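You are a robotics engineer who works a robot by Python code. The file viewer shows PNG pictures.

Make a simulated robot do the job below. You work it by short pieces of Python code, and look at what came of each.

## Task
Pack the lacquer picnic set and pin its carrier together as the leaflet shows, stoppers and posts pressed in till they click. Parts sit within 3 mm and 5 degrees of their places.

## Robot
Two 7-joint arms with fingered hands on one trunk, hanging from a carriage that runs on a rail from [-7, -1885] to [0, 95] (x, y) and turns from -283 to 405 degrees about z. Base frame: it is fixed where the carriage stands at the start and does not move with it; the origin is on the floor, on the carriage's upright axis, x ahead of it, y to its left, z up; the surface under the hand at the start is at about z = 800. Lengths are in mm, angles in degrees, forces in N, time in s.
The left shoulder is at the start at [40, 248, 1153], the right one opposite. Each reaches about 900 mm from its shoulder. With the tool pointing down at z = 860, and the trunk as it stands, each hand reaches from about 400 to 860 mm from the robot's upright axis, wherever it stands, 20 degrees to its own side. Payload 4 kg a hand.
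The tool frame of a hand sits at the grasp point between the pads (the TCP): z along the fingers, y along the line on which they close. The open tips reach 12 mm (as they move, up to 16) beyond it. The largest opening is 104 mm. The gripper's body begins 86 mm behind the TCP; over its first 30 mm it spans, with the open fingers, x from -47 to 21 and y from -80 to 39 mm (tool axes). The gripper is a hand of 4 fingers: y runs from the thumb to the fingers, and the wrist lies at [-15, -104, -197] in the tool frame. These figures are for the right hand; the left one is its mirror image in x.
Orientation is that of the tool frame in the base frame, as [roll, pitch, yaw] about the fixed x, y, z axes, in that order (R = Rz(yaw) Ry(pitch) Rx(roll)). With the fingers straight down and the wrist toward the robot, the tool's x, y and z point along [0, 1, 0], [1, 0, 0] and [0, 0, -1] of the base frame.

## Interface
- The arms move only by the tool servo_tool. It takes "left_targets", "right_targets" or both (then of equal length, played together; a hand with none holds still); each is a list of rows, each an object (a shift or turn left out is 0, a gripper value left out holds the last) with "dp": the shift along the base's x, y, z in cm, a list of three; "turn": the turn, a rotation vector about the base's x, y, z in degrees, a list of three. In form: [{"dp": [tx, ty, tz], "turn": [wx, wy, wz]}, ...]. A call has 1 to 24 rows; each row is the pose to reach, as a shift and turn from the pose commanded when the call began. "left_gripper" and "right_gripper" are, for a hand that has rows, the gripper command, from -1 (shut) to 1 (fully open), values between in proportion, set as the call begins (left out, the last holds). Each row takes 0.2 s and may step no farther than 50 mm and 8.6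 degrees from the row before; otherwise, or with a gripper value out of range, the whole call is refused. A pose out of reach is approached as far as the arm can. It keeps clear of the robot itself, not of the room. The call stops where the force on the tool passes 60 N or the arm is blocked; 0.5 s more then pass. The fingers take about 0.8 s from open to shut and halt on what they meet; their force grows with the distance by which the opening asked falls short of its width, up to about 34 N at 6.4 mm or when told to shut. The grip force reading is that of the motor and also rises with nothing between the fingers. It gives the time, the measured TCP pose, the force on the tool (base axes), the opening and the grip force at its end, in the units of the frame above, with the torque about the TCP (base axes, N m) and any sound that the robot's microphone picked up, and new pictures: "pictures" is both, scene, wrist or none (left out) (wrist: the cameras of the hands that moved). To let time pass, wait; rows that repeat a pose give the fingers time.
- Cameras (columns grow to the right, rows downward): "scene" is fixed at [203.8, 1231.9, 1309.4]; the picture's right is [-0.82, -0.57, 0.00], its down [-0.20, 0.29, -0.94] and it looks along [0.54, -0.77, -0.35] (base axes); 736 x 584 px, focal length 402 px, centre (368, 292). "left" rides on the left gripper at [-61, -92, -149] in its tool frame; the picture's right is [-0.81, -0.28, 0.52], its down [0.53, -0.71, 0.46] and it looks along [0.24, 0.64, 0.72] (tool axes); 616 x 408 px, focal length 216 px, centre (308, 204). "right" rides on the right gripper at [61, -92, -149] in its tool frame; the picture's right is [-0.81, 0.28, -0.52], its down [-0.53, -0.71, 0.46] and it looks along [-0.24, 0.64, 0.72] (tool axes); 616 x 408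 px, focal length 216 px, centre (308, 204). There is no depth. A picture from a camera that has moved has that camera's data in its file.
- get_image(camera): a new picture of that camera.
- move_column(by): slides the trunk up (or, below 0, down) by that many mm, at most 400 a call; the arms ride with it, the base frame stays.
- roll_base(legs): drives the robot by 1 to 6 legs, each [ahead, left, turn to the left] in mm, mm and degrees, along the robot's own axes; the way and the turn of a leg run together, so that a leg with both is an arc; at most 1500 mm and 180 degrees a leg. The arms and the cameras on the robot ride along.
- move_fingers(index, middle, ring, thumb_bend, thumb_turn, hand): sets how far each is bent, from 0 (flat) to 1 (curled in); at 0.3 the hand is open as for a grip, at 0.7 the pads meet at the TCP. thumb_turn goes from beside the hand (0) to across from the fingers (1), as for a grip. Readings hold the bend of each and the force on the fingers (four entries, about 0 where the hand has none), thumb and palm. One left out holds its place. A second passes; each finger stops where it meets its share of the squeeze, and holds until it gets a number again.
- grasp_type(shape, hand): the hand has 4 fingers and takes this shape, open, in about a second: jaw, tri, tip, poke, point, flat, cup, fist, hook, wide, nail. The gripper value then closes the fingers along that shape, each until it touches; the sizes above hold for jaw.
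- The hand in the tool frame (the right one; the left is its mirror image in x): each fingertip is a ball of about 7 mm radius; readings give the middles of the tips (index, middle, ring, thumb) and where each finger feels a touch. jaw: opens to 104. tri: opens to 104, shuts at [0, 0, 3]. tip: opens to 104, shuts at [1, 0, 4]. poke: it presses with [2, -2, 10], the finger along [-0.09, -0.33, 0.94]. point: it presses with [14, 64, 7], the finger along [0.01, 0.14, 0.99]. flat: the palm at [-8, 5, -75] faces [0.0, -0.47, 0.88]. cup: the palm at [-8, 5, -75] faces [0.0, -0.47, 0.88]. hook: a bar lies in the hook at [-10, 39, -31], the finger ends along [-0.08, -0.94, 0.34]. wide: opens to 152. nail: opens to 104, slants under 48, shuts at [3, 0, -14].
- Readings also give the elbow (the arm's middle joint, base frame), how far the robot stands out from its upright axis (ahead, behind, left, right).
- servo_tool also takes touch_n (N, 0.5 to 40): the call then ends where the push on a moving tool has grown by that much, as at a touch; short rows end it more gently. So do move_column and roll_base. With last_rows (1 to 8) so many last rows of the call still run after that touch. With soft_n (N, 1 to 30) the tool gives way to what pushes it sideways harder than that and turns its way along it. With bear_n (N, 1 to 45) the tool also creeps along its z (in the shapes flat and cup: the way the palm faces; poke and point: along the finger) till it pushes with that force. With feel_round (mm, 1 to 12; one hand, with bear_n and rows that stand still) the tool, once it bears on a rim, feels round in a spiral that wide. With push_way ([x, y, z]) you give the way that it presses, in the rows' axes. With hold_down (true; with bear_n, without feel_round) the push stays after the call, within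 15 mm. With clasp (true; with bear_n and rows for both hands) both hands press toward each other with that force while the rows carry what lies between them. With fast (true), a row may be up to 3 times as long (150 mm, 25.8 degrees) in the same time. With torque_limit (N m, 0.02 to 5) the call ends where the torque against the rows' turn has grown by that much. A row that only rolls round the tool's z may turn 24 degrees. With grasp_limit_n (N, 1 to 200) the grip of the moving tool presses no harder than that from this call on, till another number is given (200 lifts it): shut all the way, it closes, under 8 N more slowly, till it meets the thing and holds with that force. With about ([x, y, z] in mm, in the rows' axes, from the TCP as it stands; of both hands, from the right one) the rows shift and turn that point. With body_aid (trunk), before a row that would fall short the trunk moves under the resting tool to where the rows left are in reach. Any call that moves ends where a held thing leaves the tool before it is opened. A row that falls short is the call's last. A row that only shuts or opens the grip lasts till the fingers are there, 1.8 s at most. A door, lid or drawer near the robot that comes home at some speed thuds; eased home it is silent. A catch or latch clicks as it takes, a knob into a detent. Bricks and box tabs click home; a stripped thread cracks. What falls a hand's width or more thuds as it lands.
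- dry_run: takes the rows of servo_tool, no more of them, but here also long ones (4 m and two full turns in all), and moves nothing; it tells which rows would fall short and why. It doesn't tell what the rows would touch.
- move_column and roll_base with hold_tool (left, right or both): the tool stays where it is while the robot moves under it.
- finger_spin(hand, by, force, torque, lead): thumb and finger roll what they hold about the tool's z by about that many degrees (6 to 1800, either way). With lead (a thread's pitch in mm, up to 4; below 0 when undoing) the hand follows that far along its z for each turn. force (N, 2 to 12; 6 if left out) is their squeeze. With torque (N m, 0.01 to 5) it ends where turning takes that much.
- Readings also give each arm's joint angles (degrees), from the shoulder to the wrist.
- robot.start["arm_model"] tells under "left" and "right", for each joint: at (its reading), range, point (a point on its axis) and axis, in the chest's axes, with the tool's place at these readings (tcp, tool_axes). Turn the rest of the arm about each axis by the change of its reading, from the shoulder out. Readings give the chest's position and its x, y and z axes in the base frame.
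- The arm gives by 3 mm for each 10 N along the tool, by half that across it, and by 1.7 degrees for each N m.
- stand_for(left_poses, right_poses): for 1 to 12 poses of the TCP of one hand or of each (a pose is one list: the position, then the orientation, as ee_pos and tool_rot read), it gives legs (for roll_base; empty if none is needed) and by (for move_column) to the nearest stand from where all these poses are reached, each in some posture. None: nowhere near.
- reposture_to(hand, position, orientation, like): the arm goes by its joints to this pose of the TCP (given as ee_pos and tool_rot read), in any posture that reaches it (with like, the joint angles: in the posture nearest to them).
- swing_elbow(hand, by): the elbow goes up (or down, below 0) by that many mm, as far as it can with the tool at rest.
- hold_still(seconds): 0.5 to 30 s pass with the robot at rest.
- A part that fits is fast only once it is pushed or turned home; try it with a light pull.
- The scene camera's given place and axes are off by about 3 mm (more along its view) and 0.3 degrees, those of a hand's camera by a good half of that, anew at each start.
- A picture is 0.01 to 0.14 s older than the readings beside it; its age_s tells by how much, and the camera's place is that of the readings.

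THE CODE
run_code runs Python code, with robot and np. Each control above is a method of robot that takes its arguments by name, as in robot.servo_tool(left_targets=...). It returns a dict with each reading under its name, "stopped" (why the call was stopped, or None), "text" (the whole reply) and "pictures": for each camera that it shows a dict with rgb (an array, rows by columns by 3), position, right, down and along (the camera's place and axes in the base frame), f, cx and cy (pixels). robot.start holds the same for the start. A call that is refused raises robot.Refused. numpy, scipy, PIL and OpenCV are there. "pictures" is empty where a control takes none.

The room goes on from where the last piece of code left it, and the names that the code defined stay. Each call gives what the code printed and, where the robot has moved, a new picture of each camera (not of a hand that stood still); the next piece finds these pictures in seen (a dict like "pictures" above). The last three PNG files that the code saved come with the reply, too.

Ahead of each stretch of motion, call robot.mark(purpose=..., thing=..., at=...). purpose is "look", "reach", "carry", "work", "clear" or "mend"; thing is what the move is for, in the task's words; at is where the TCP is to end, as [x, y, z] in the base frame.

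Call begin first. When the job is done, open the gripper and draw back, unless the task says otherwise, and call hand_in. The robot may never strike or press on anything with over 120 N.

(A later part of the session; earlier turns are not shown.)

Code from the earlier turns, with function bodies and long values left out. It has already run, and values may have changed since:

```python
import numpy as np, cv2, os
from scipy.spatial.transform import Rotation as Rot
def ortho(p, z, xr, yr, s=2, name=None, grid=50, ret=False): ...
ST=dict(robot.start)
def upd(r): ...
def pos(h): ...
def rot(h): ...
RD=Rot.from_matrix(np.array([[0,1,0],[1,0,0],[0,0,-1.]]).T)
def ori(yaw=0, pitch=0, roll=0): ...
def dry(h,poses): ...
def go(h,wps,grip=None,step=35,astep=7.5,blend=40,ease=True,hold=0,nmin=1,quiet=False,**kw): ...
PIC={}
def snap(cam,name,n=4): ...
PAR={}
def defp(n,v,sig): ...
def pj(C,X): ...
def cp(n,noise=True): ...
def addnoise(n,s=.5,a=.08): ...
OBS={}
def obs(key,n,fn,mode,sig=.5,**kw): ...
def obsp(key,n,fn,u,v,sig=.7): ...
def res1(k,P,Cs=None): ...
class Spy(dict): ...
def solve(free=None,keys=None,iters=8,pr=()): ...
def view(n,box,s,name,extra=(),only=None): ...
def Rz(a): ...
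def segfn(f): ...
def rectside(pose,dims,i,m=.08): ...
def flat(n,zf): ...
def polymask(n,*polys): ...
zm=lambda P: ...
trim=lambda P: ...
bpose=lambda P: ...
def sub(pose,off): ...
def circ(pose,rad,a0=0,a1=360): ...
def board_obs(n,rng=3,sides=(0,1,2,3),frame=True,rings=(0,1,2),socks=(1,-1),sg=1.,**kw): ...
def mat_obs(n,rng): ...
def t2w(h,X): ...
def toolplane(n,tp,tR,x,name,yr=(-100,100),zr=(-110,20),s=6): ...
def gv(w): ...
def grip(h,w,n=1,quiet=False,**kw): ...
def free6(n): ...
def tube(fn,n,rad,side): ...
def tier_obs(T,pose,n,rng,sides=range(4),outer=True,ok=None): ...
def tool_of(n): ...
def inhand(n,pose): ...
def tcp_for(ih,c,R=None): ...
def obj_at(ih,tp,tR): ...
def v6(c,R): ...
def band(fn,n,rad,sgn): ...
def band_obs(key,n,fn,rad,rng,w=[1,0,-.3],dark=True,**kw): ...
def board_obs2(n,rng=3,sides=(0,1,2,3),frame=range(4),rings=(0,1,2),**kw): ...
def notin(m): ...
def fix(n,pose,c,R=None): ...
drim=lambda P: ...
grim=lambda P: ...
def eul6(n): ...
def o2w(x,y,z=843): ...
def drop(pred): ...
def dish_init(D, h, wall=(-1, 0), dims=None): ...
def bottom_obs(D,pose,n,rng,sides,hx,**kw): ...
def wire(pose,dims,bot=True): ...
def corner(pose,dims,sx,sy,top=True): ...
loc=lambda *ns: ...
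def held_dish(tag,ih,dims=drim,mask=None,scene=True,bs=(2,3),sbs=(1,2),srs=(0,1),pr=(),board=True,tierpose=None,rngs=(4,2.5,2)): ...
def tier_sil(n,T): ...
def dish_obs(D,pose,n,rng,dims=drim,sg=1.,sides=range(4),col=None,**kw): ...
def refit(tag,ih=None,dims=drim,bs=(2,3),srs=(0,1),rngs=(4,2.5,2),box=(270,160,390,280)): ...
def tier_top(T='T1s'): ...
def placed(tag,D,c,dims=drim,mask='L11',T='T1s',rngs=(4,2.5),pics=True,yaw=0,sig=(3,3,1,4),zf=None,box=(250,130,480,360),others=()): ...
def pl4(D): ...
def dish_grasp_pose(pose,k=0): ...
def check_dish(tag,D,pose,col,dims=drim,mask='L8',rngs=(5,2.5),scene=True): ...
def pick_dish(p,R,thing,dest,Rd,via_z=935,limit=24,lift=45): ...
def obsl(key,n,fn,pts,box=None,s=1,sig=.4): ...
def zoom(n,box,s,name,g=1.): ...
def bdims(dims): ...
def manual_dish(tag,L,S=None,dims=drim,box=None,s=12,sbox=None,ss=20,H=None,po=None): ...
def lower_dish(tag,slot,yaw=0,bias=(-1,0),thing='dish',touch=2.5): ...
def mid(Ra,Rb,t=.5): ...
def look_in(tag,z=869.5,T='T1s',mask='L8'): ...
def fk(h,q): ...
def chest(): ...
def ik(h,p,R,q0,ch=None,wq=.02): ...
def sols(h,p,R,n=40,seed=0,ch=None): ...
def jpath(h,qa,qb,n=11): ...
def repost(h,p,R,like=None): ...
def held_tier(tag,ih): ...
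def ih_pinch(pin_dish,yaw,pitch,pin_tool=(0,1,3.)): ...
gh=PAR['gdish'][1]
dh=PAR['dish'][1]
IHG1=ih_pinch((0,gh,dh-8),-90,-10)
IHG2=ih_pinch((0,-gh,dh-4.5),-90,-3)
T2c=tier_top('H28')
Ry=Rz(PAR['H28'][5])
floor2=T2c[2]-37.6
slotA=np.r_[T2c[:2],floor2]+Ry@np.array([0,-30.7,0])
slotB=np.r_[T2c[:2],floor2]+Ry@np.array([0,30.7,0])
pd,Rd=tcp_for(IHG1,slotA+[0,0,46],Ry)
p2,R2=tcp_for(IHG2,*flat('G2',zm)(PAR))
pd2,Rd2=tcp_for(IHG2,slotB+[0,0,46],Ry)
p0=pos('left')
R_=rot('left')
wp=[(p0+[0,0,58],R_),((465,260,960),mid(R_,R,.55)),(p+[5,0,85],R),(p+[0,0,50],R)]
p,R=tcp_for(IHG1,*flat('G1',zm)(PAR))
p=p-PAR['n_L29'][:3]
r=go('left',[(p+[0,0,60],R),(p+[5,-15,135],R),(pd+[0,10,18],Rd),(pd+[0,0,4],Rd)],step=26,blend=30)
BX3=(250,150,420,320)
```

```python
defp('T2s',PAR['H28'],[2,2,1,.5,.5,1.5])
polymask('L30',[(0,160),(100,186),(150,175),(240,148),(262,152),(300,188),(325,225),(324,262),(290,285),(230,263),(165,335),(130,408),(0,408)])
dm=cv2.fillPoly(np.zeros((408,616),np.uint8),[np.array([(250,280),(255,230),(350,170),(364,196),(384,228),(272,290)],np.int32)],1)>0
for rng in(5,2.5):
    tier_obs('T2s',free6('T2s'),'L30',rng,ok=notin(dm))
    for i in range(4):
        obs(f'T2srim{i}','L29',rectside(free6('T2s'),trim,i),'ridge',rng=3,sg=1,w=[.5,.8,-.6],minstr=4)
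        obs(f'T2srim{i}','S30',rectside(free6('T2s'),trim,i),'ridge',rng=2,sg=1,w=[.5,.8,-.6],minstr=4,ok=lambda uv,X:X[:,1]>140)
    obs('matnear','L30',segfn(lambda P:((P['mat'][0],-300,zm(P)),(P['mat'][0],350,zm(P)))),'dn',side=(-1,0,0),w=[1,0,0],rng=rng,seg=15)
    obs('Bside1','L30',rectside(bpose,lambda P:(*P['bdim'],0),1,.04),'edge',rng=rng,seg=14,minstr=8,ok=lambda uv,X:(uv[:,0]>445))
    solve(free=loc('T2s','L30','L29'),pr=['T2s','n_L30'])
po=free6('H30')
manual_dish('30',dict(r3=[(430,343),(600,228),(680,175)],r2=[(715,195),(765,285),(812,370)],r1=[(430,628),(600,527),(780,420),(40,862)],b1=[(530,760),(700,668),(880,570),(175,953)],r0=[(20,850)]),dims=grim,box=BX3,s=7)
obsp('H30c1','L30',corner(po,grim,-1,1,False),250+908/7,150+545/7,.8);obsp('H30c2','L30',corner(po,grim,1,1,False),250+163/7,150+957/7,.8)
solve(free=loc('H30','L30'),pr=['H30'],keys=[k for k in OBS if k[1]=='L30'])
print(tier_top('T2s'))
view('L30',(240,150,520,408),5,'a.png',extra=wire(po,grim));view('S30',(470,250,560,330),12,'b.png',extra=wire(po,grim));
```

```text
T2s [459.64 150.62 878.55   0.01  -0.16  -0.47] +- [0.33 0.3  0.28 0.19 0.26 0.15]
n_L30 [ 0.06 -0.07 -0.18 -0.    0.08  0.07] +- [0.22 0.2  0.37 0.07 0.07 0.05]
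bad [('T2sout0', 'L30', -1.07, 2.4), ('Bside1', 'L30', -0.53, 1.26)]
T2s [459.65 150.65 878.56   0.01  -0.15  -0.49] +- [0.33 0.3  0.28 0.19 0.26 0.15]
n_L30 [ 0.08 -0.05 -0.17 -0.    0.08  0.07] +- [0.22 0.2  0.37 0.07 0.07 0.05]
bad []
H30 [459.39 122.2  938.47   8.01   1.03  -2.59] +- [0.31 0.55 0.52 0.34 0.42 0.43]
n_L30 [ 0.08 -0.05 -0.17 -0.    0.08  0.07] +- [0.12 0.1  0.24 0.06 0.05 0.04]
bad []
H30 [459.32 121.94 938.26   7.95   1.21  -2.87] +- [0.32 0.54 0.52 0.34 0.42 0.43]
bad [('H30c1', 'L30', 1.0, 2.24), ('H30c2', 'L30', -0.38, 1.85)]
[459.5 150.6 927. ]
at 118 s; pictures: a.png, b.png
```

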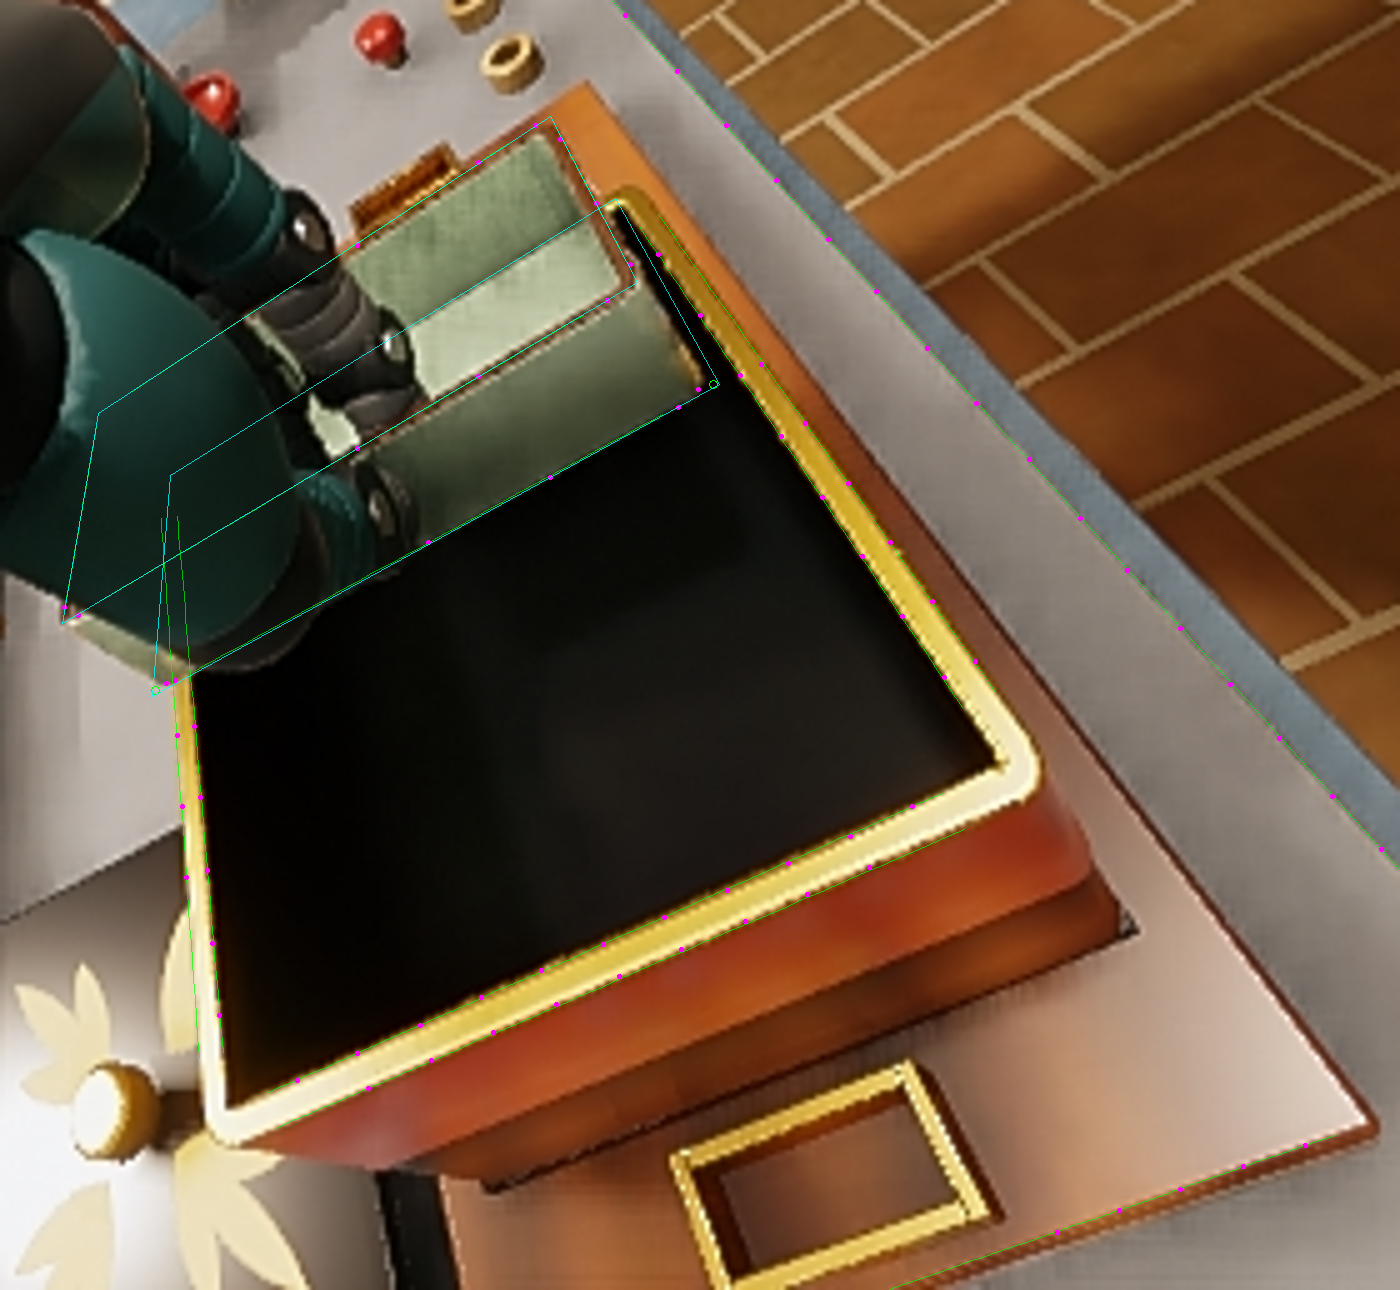

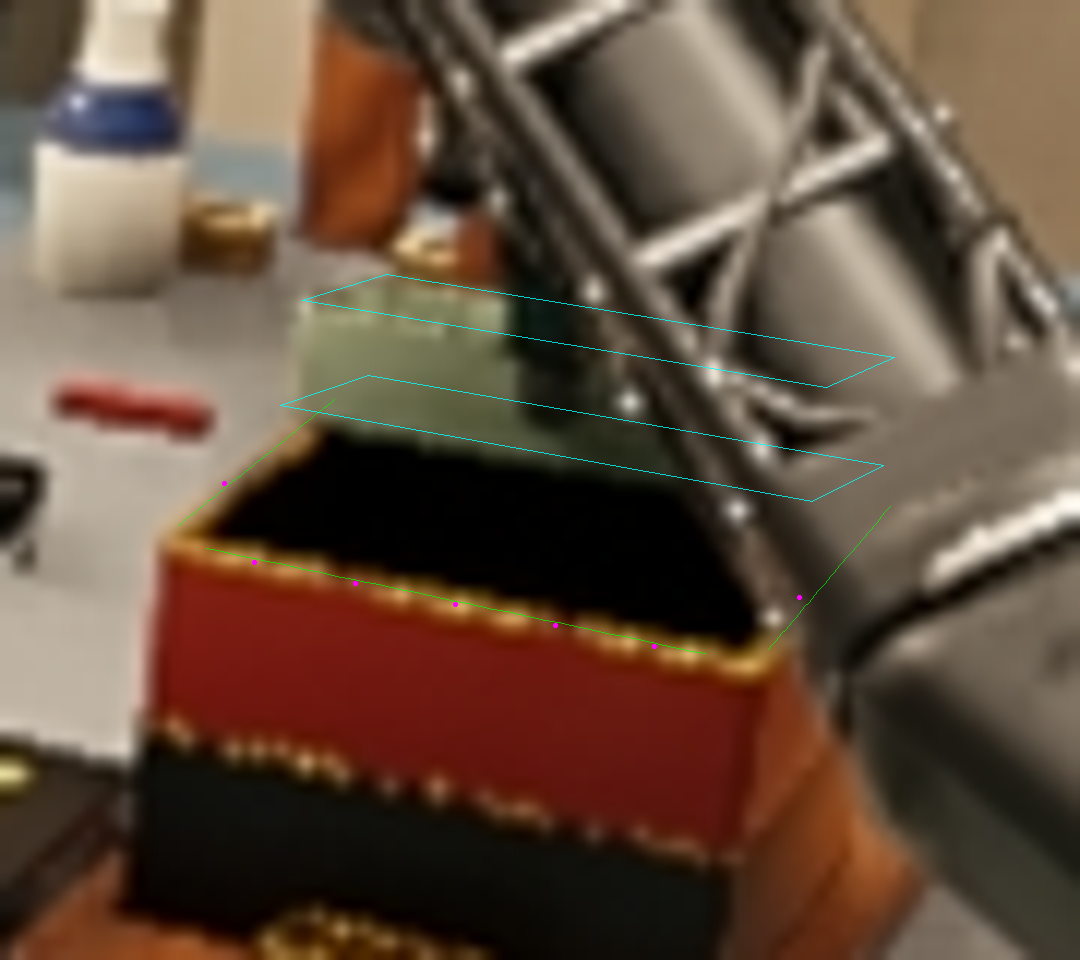

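```python
drop(lambda k:k[0].startswith('H30c'))
solve(free=loc('H30','L30'),pr=['H30'],keys=[k for k in OBS if k[1]=='L30'])
T2c=tier_top('T2s'); y2=PAR['T2s'][5]; Ry=Rz(y2); floor2=T2c[2]-37.6
slotA=np.r_[T2c[:2],floor2]+Ry@np.array([0,-30.9,0])
p,R=fix('L30',free6('H30'),slotA,Ry); print(p,(R*RD.inv()).as_rotvec(degrees=True))
r=go('left',[(p+[0,2,43],R),(p+[0,2,25],R),(p+[0,0,6],R),(p-[0,0,5],R)],step=6,astep=3,blend=2,touch_n=2.5)
dz=pos('left')[2]-p[2]; print('above seat by',dz)
snap('left','L31'); zoom('L31',(240,120,520,408),4.5,'a.png',.7)
```

```text
H30 [459.39 122.2  938.47   8.01   1.03  -2.59] +- [0.31 0.55 0.52 0.34 0.42 0.43]
bad []
[457.2 147.9 906.3] [-13.4 -15.1 -88.3]
left pos [457.1 149.3 906.2] rot [-13.3 -15.2 -88.5] F [-0.2, 0.7, -0.4] T [0.01, -0.01, -0.02] w 4.3 ff [12.8, 10.1, 0.0, 0.0, 22.8, 0.0] stop stopped in row 12 (left hand): the force on the tool changed by as much as was asked; the commanded pose now lies on the row's line, as far along as the tool got t 121.1
   > left_touch: [[-8.7, 0.7, 2.1], [7.3, 1.9, -0.5], -, [-1.1, -2.8, 1.8]]
above seat by -0.10608302254797763
at 121 s; pictures: scene, left, a.png
```

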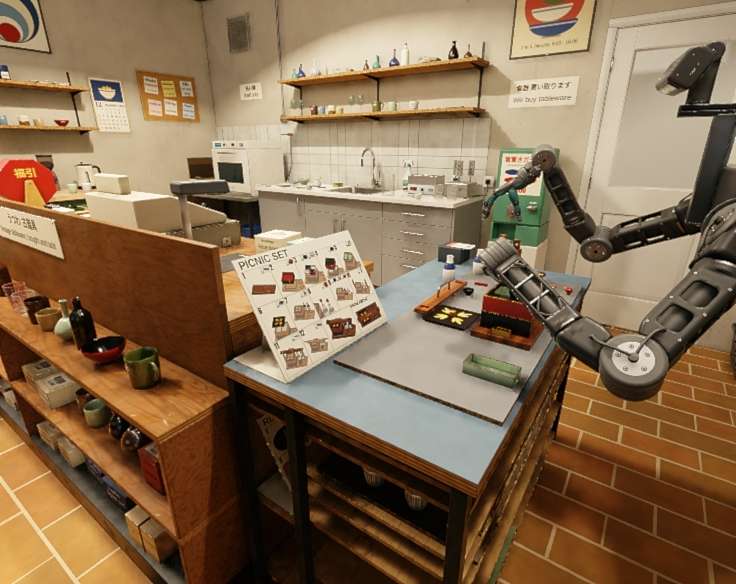

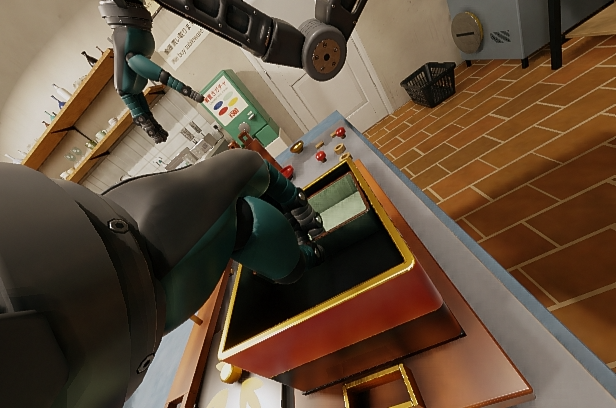

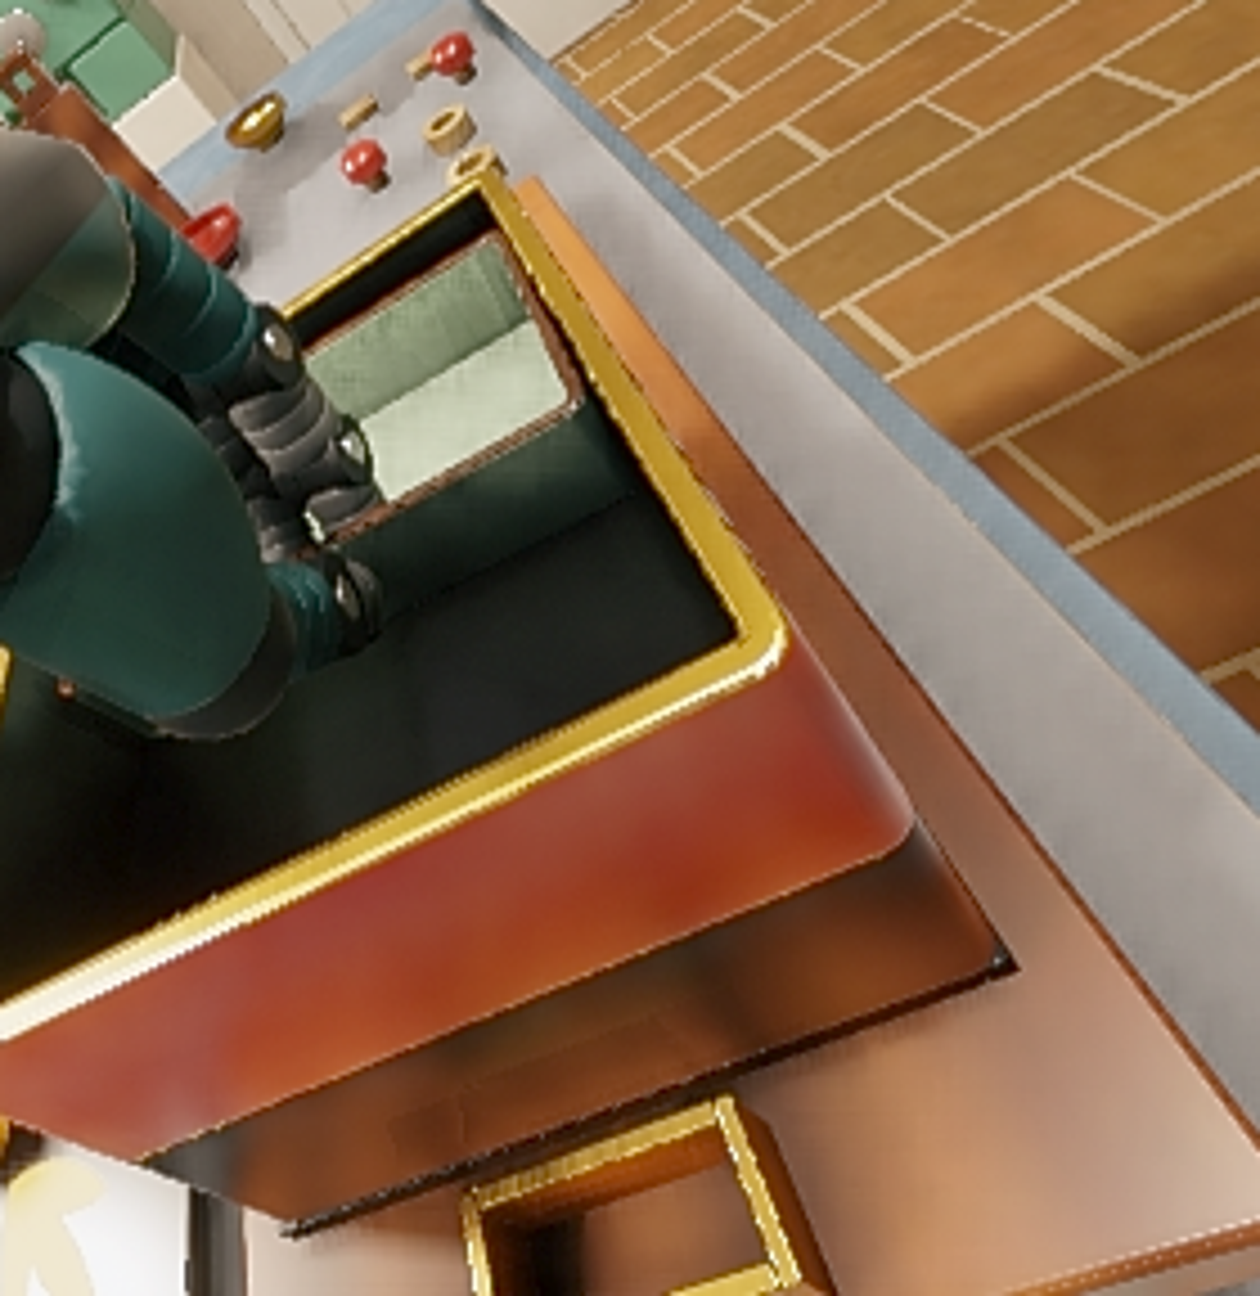

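```python
PIC['L31']['mask']=PIC['L30']['mask']
for rng in(5,2.5):
    tier_obs('T2s',free6('T2s'),'L31',rng); solve(free=loc('L31'),keys=[k for k in OBS if k[1]=='L31'],pr=['n_L31'])
ortho(cp('L31'),floor2+dh,(385,535),(72,222),8,'a.png',grid=10); print(slotA)
```

```text
n_L31 [-0.29  0.67  1.08 -0.02 -0.02  0.01] +- [0.11 0.16 0.17 0.07 0.07 0.07]
bad [('T2sout1', 'L31', 0.75, 1.46)]
n_L31 [-0.29  0.64  1.06 -0.02 -0.03 -0.  ] +- [0.11 0.16 0.17 0.07 0.07 0.07]
bad []
[459.3 119.7 889.4]
at 121 s; pictures: a.png
```

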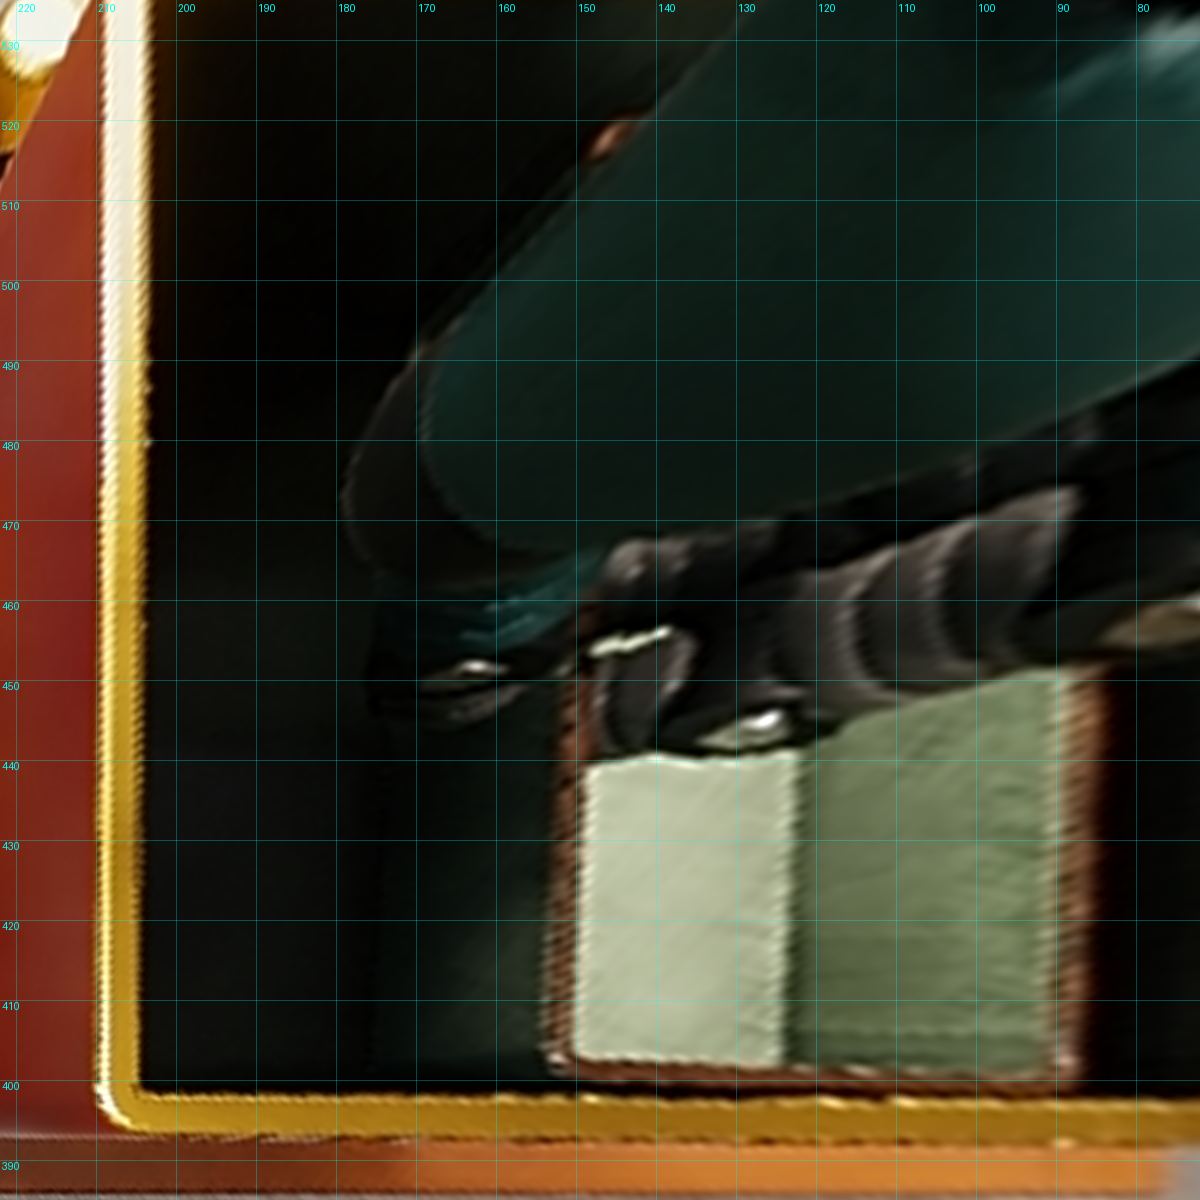

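```python
p0=pos('left');R_=rot('left')
r=go('left',[(p0+[0,-1.9,.3],Rot.from_euler('z',2.0,degrees=True)*Rot.from_euler('x',2,degrees=True)*R_)],nmin=2,hold=1,touch_n=5)
robot.mark(purpose='clear',thing='green dish',at=(pos('left')+[0,0,50]).tolist())
r=grip('left',20,1)
look_in('32',floor2+dh,'T2s','L29')
```

```text
left pos [457.3 146.4 906. ] rot [-11.6 -13.9 -86.7] F [-0.2, 0.8, -0.4] T [0.03, -0.01, 0.0] w 3.8 ff [10.8, 10.5, 0.1, 0.0, 22.3, 0.0] stop None t 121.9
   > left_touch: [[-10.2, 0.8, 1.8], [7.4, 2.1, 0.4], -, [-0.9, -1.6, 1.6]]
left pos [459.  146.4 908.3] rot [-11.8 -13.5 -86.9] F [0.1, -0.7, -0.2] T [-0.02, 0.01, -0.04] w 19.5 ff [0.1, 0.1, 0.0, 0.0, 0.0, 0.1] stop None t 123.1
   > left_mean force: [-0.35, 0.45, 0.49]
   > right_mean force: [-0.03, 0.15, 0.04]
   tips [[-9.0, 16.7, 4.2], [8.1, 16.6, 4.7], [24.9, -7.4, -56.0], [-0.7, -18.3, 3.2]] gf 0.0
n_L32 [ 0.93 -0.85  1.51  0.03 -0.02 -0.05] +- [0.12 0.17 0.2  0.07 0.07 0.07]
bad []
at 123 s; pictures: scene, left, a.png
```

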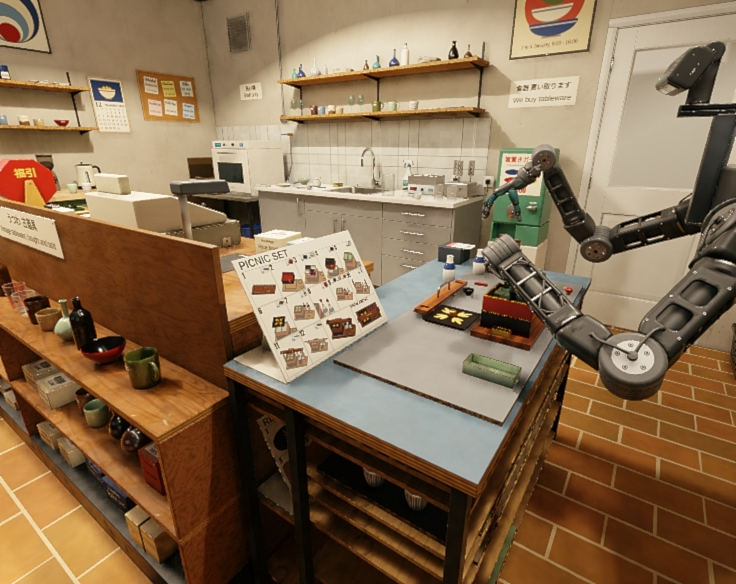

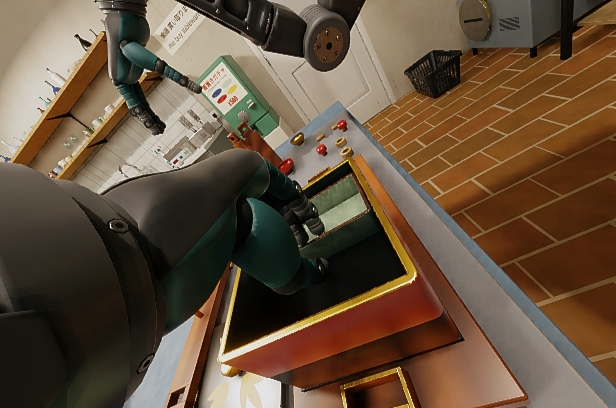

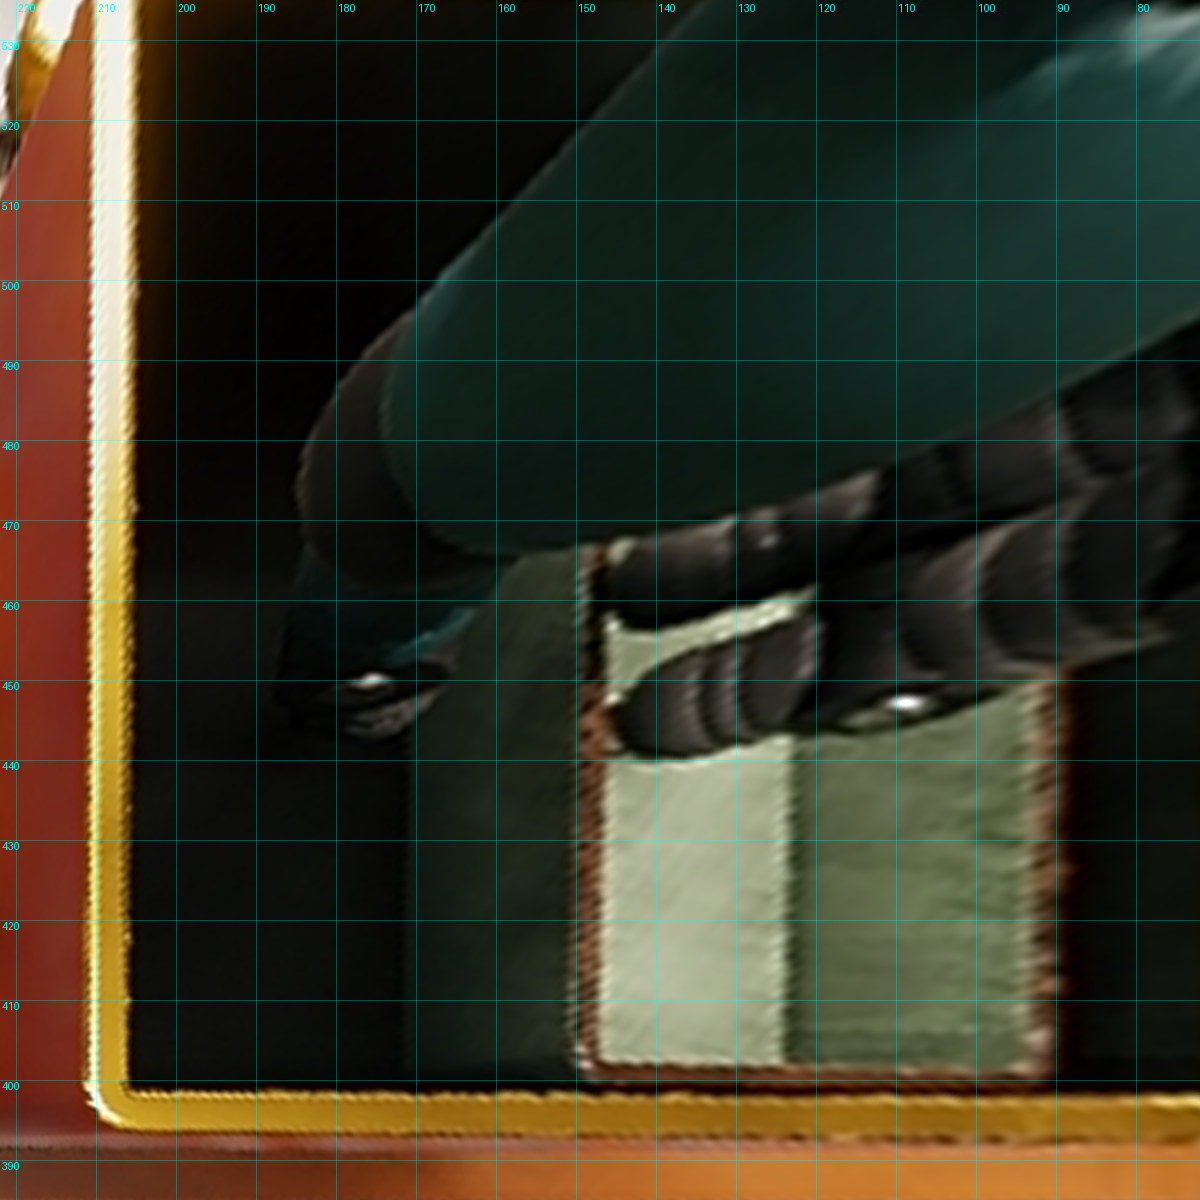

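```python
IHG2=ih_pinch((0,-gh,dh-5),-88,-1,pin_tool=(0,.5,2.5))
p,R=tcp_for(IHG2,*flat('G2',zm)(PAR)); p=p+[0,1,-.7]
slotB=np.r_[T2c[:2],floor2]+Ry@np.array([0,30.7,0]); pd,Rd=tcp_for(IHG2,slotB+[0,0,50],Ry); print(p,pd)
p0=pos('left');R_=rot('left')
robot.mark(purpose='reach',thing='green dish',at=p.tolist())
r=go('left',[(p0+[0,0,52],R_),((440,300,945),mid(R_,R,.7)),(p+[0,-5,65],R),(p+[0,0,28],R)],step=32,blend=30)
snap('left','L33');snap('scene','S33');PIC['L33']['mask']=PIC['L30']['mask']
for rng in(5,3):
    dish_obs('G2',flat('G2',zm),'L33',rng,dims=grim,sg=1.6,col='red'); solve(free=loc('L33'),keys=[k for k in OBS if k[1]=='L33'],pr=['n_L33'])
view('L33',(200,120,500,408),4,'a.png');
```

```text
[425.4 386.3 835.6] [459.5 153.4 962.2]
left pos [426.3 387.3 861.6] rot [ -0.8  -1.1 -87.7] F [-0.4, -0.2, 0.7] T [-0.02, -0.01, 0.0] w 19.7 ff [0.0, 0.0, 0.0, 0.1, 0.1, 0.1] stop None t 126.1
n_L33 [-0.69 -1.12  0.28 -0.01  0.01  0.04] +- [0.13 0.11 0.27 0.08 0.08 0.07]
bad []
n_L33 [-0.7  -1.12  0.27 -0.01  0.01  0.04] +- [0.13 0.11 0.26 0.08 0.08 0.07]
bad []
at 126 s; pictures: scene, left, a.png
```

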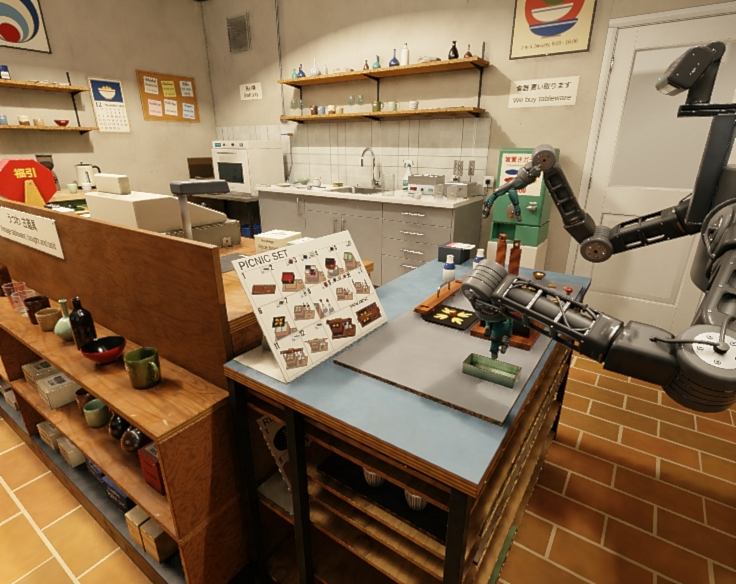

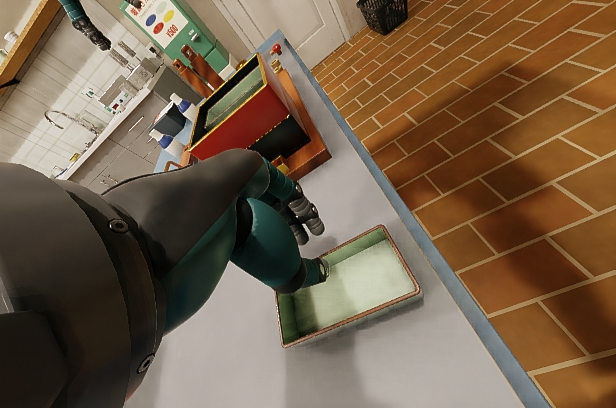

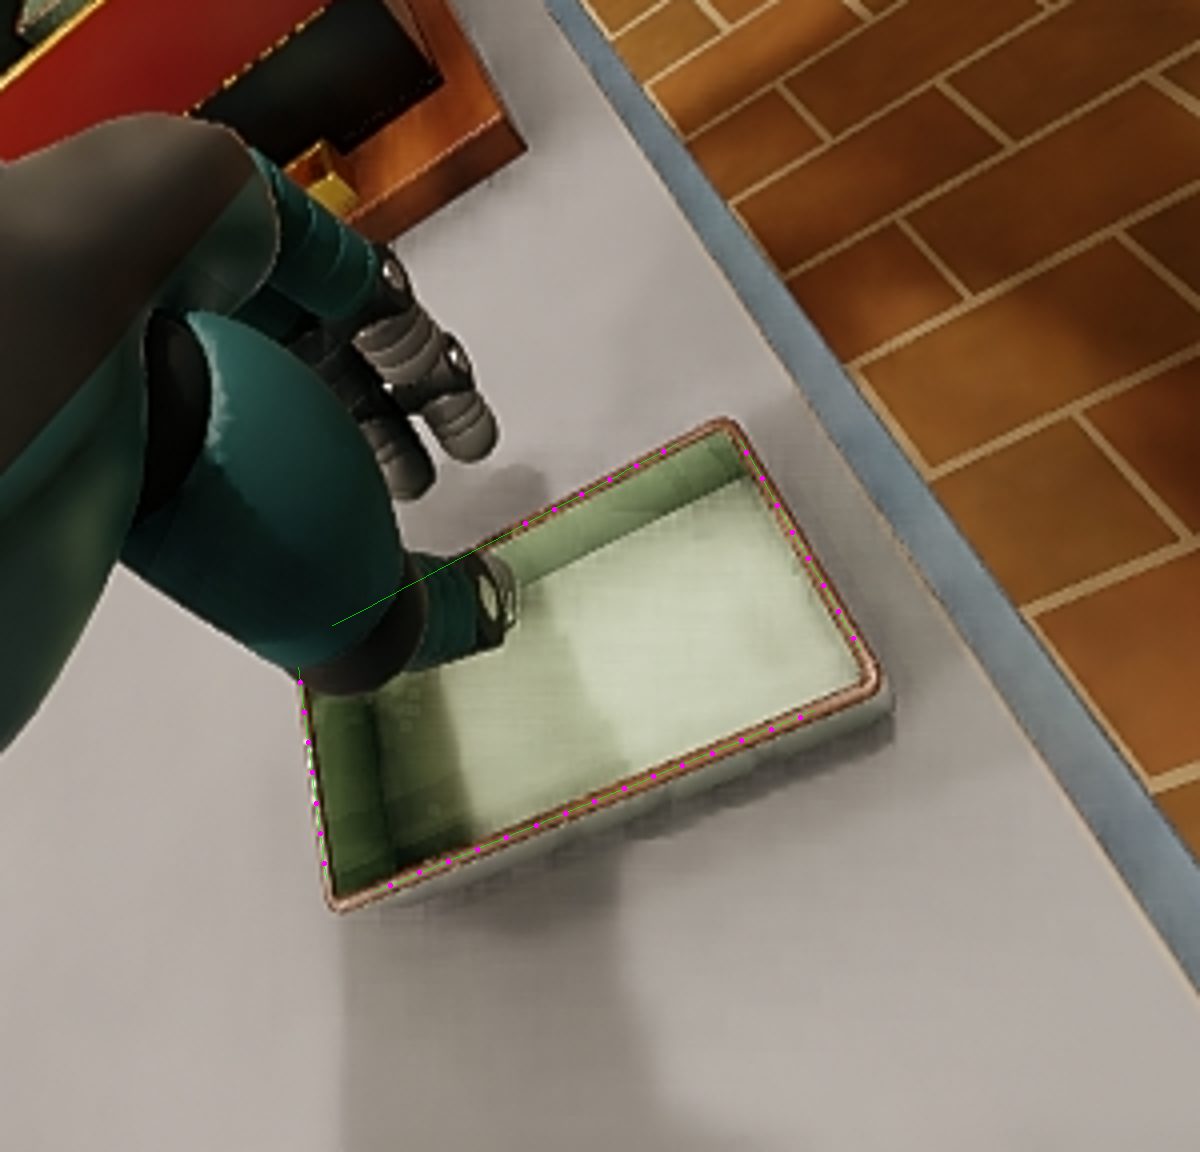

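```python
p,R=tcp_for(IHG2,*flat('G2',zm)(PAR)); p=p-PAR['n_L33'][:3]-[0,0,.5]
r=go('left',[(p,R)],step=12)
r=grip('left',0,1,grasp_limit_n=30)
robot.mark(purpose='carry',thing='green dish',at=(pd-[0,0,38]).tolist())
r=go('left',[(p+[0,0,55],R),(p+[8,-40,140],R),(pd+[0,12,14],Rd),(pd,Rd)],step=26,blend=30); print(r['left_fingertips'],r['left_joint angles'])
snap('left','L34');snap('scene','S34');PIC['L34']['mask']=PIC['L30']['mask']
defp('H34',v6(*obj_at(IHG2,pos('left'),rot('left'))),[5,5,5,8,8,8]);po=free6('H34')
for rng in(9,5,3):
    dish_obs('H34',po,'L34',rng,dims=grim,sg=2,col='red'); solve(free=loc('H34'),keys=[k for k in OBS if k[1]=='L34'],pr=['H34'])
BX4=(230,170,490,400); view('L34',BX4,5,'a.png',extra=wire(po,grim)); zoom('L34',BX4,5,'c.png',.7)
```

```text
left pos [425.5 387.2 835.4] rot [ -0.7  -0.7 -88.3] F [0.1, 0.7, -0.2] T [-0.02, -0.05, 0.02] w 19.7 ff [0.0, 0.0, 0.0, 0.0, 0.0, 0.0] stop None t 127.3
left pos [425.4 387.  835.3] rot [ -0.7  -0.7 -88.3] F [-1.0, -0.2, 0.0] T [0.0, -0.02, 0.02] w 0.0 ff [10.7, 8.9, 0.0, 0.1, 19.5, 0.0] stop None t 128.6
   > left_mean force: [-0.24, -0.29, 0.18]
   > left_touch: [[-8.0, 0.0, 3.9], [8.0, -0.2, 3.1], -, [-0.1, -3.1, 2.6]]
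   > right_mean force: [-0.25, -0.02, 0.0]
   tips [[-9.0, 4.0, 3.2], [8.9, 4.1, 3.1], [24.3, -6.8, -56.9], [0.0, -8.6, 1.8]] gf 29.9
left pos [457.8 152.2 964.3] rot [ -0.7  -0.7 -88.3] F [0.8, -0.1, -1.2] T [-0.02, -0.02, -0.05] w 0.0 ff [15.0, 13.3, 0.0, 0.0, 28.4, 0.0] stop None t 132.0
   > left_touch: [[-9.9, -0.4, 4.5], [8.7, 0.0, 4.2], -, [0.9, -3.5, 2.6]]
[[-8.9, 3.3, 4.3], [8.8, 4.9, 3.9], [26.0, -5.4, -66.4], [0.0, -8.6, 1.8]] [42.3, 41.3, -29.0, 111.9, 88.5, -92.9, -36.4]
H34 [461.37 181.27 939.53  -0.66  -0.18  -3.34] +- [0.38 0.88 0.9  1.31 0.64 0.18]
bad []
H34 [461.33 181.38 939.61  -0.59  -0.12  -3.29] +- [0.4  0.89 0.93 1.31 0.63 0.19]
bad [('H34r1', 'L34', -0.19, 0.88)]
H34 [461.37 181.24 939.52  -0.72  -0.18  -3.38] +- [0.4  0.89 0.92 1.31 0.63 0.19]
bad []
at 132 s; pictures: scene, left, a.png, c.png
```

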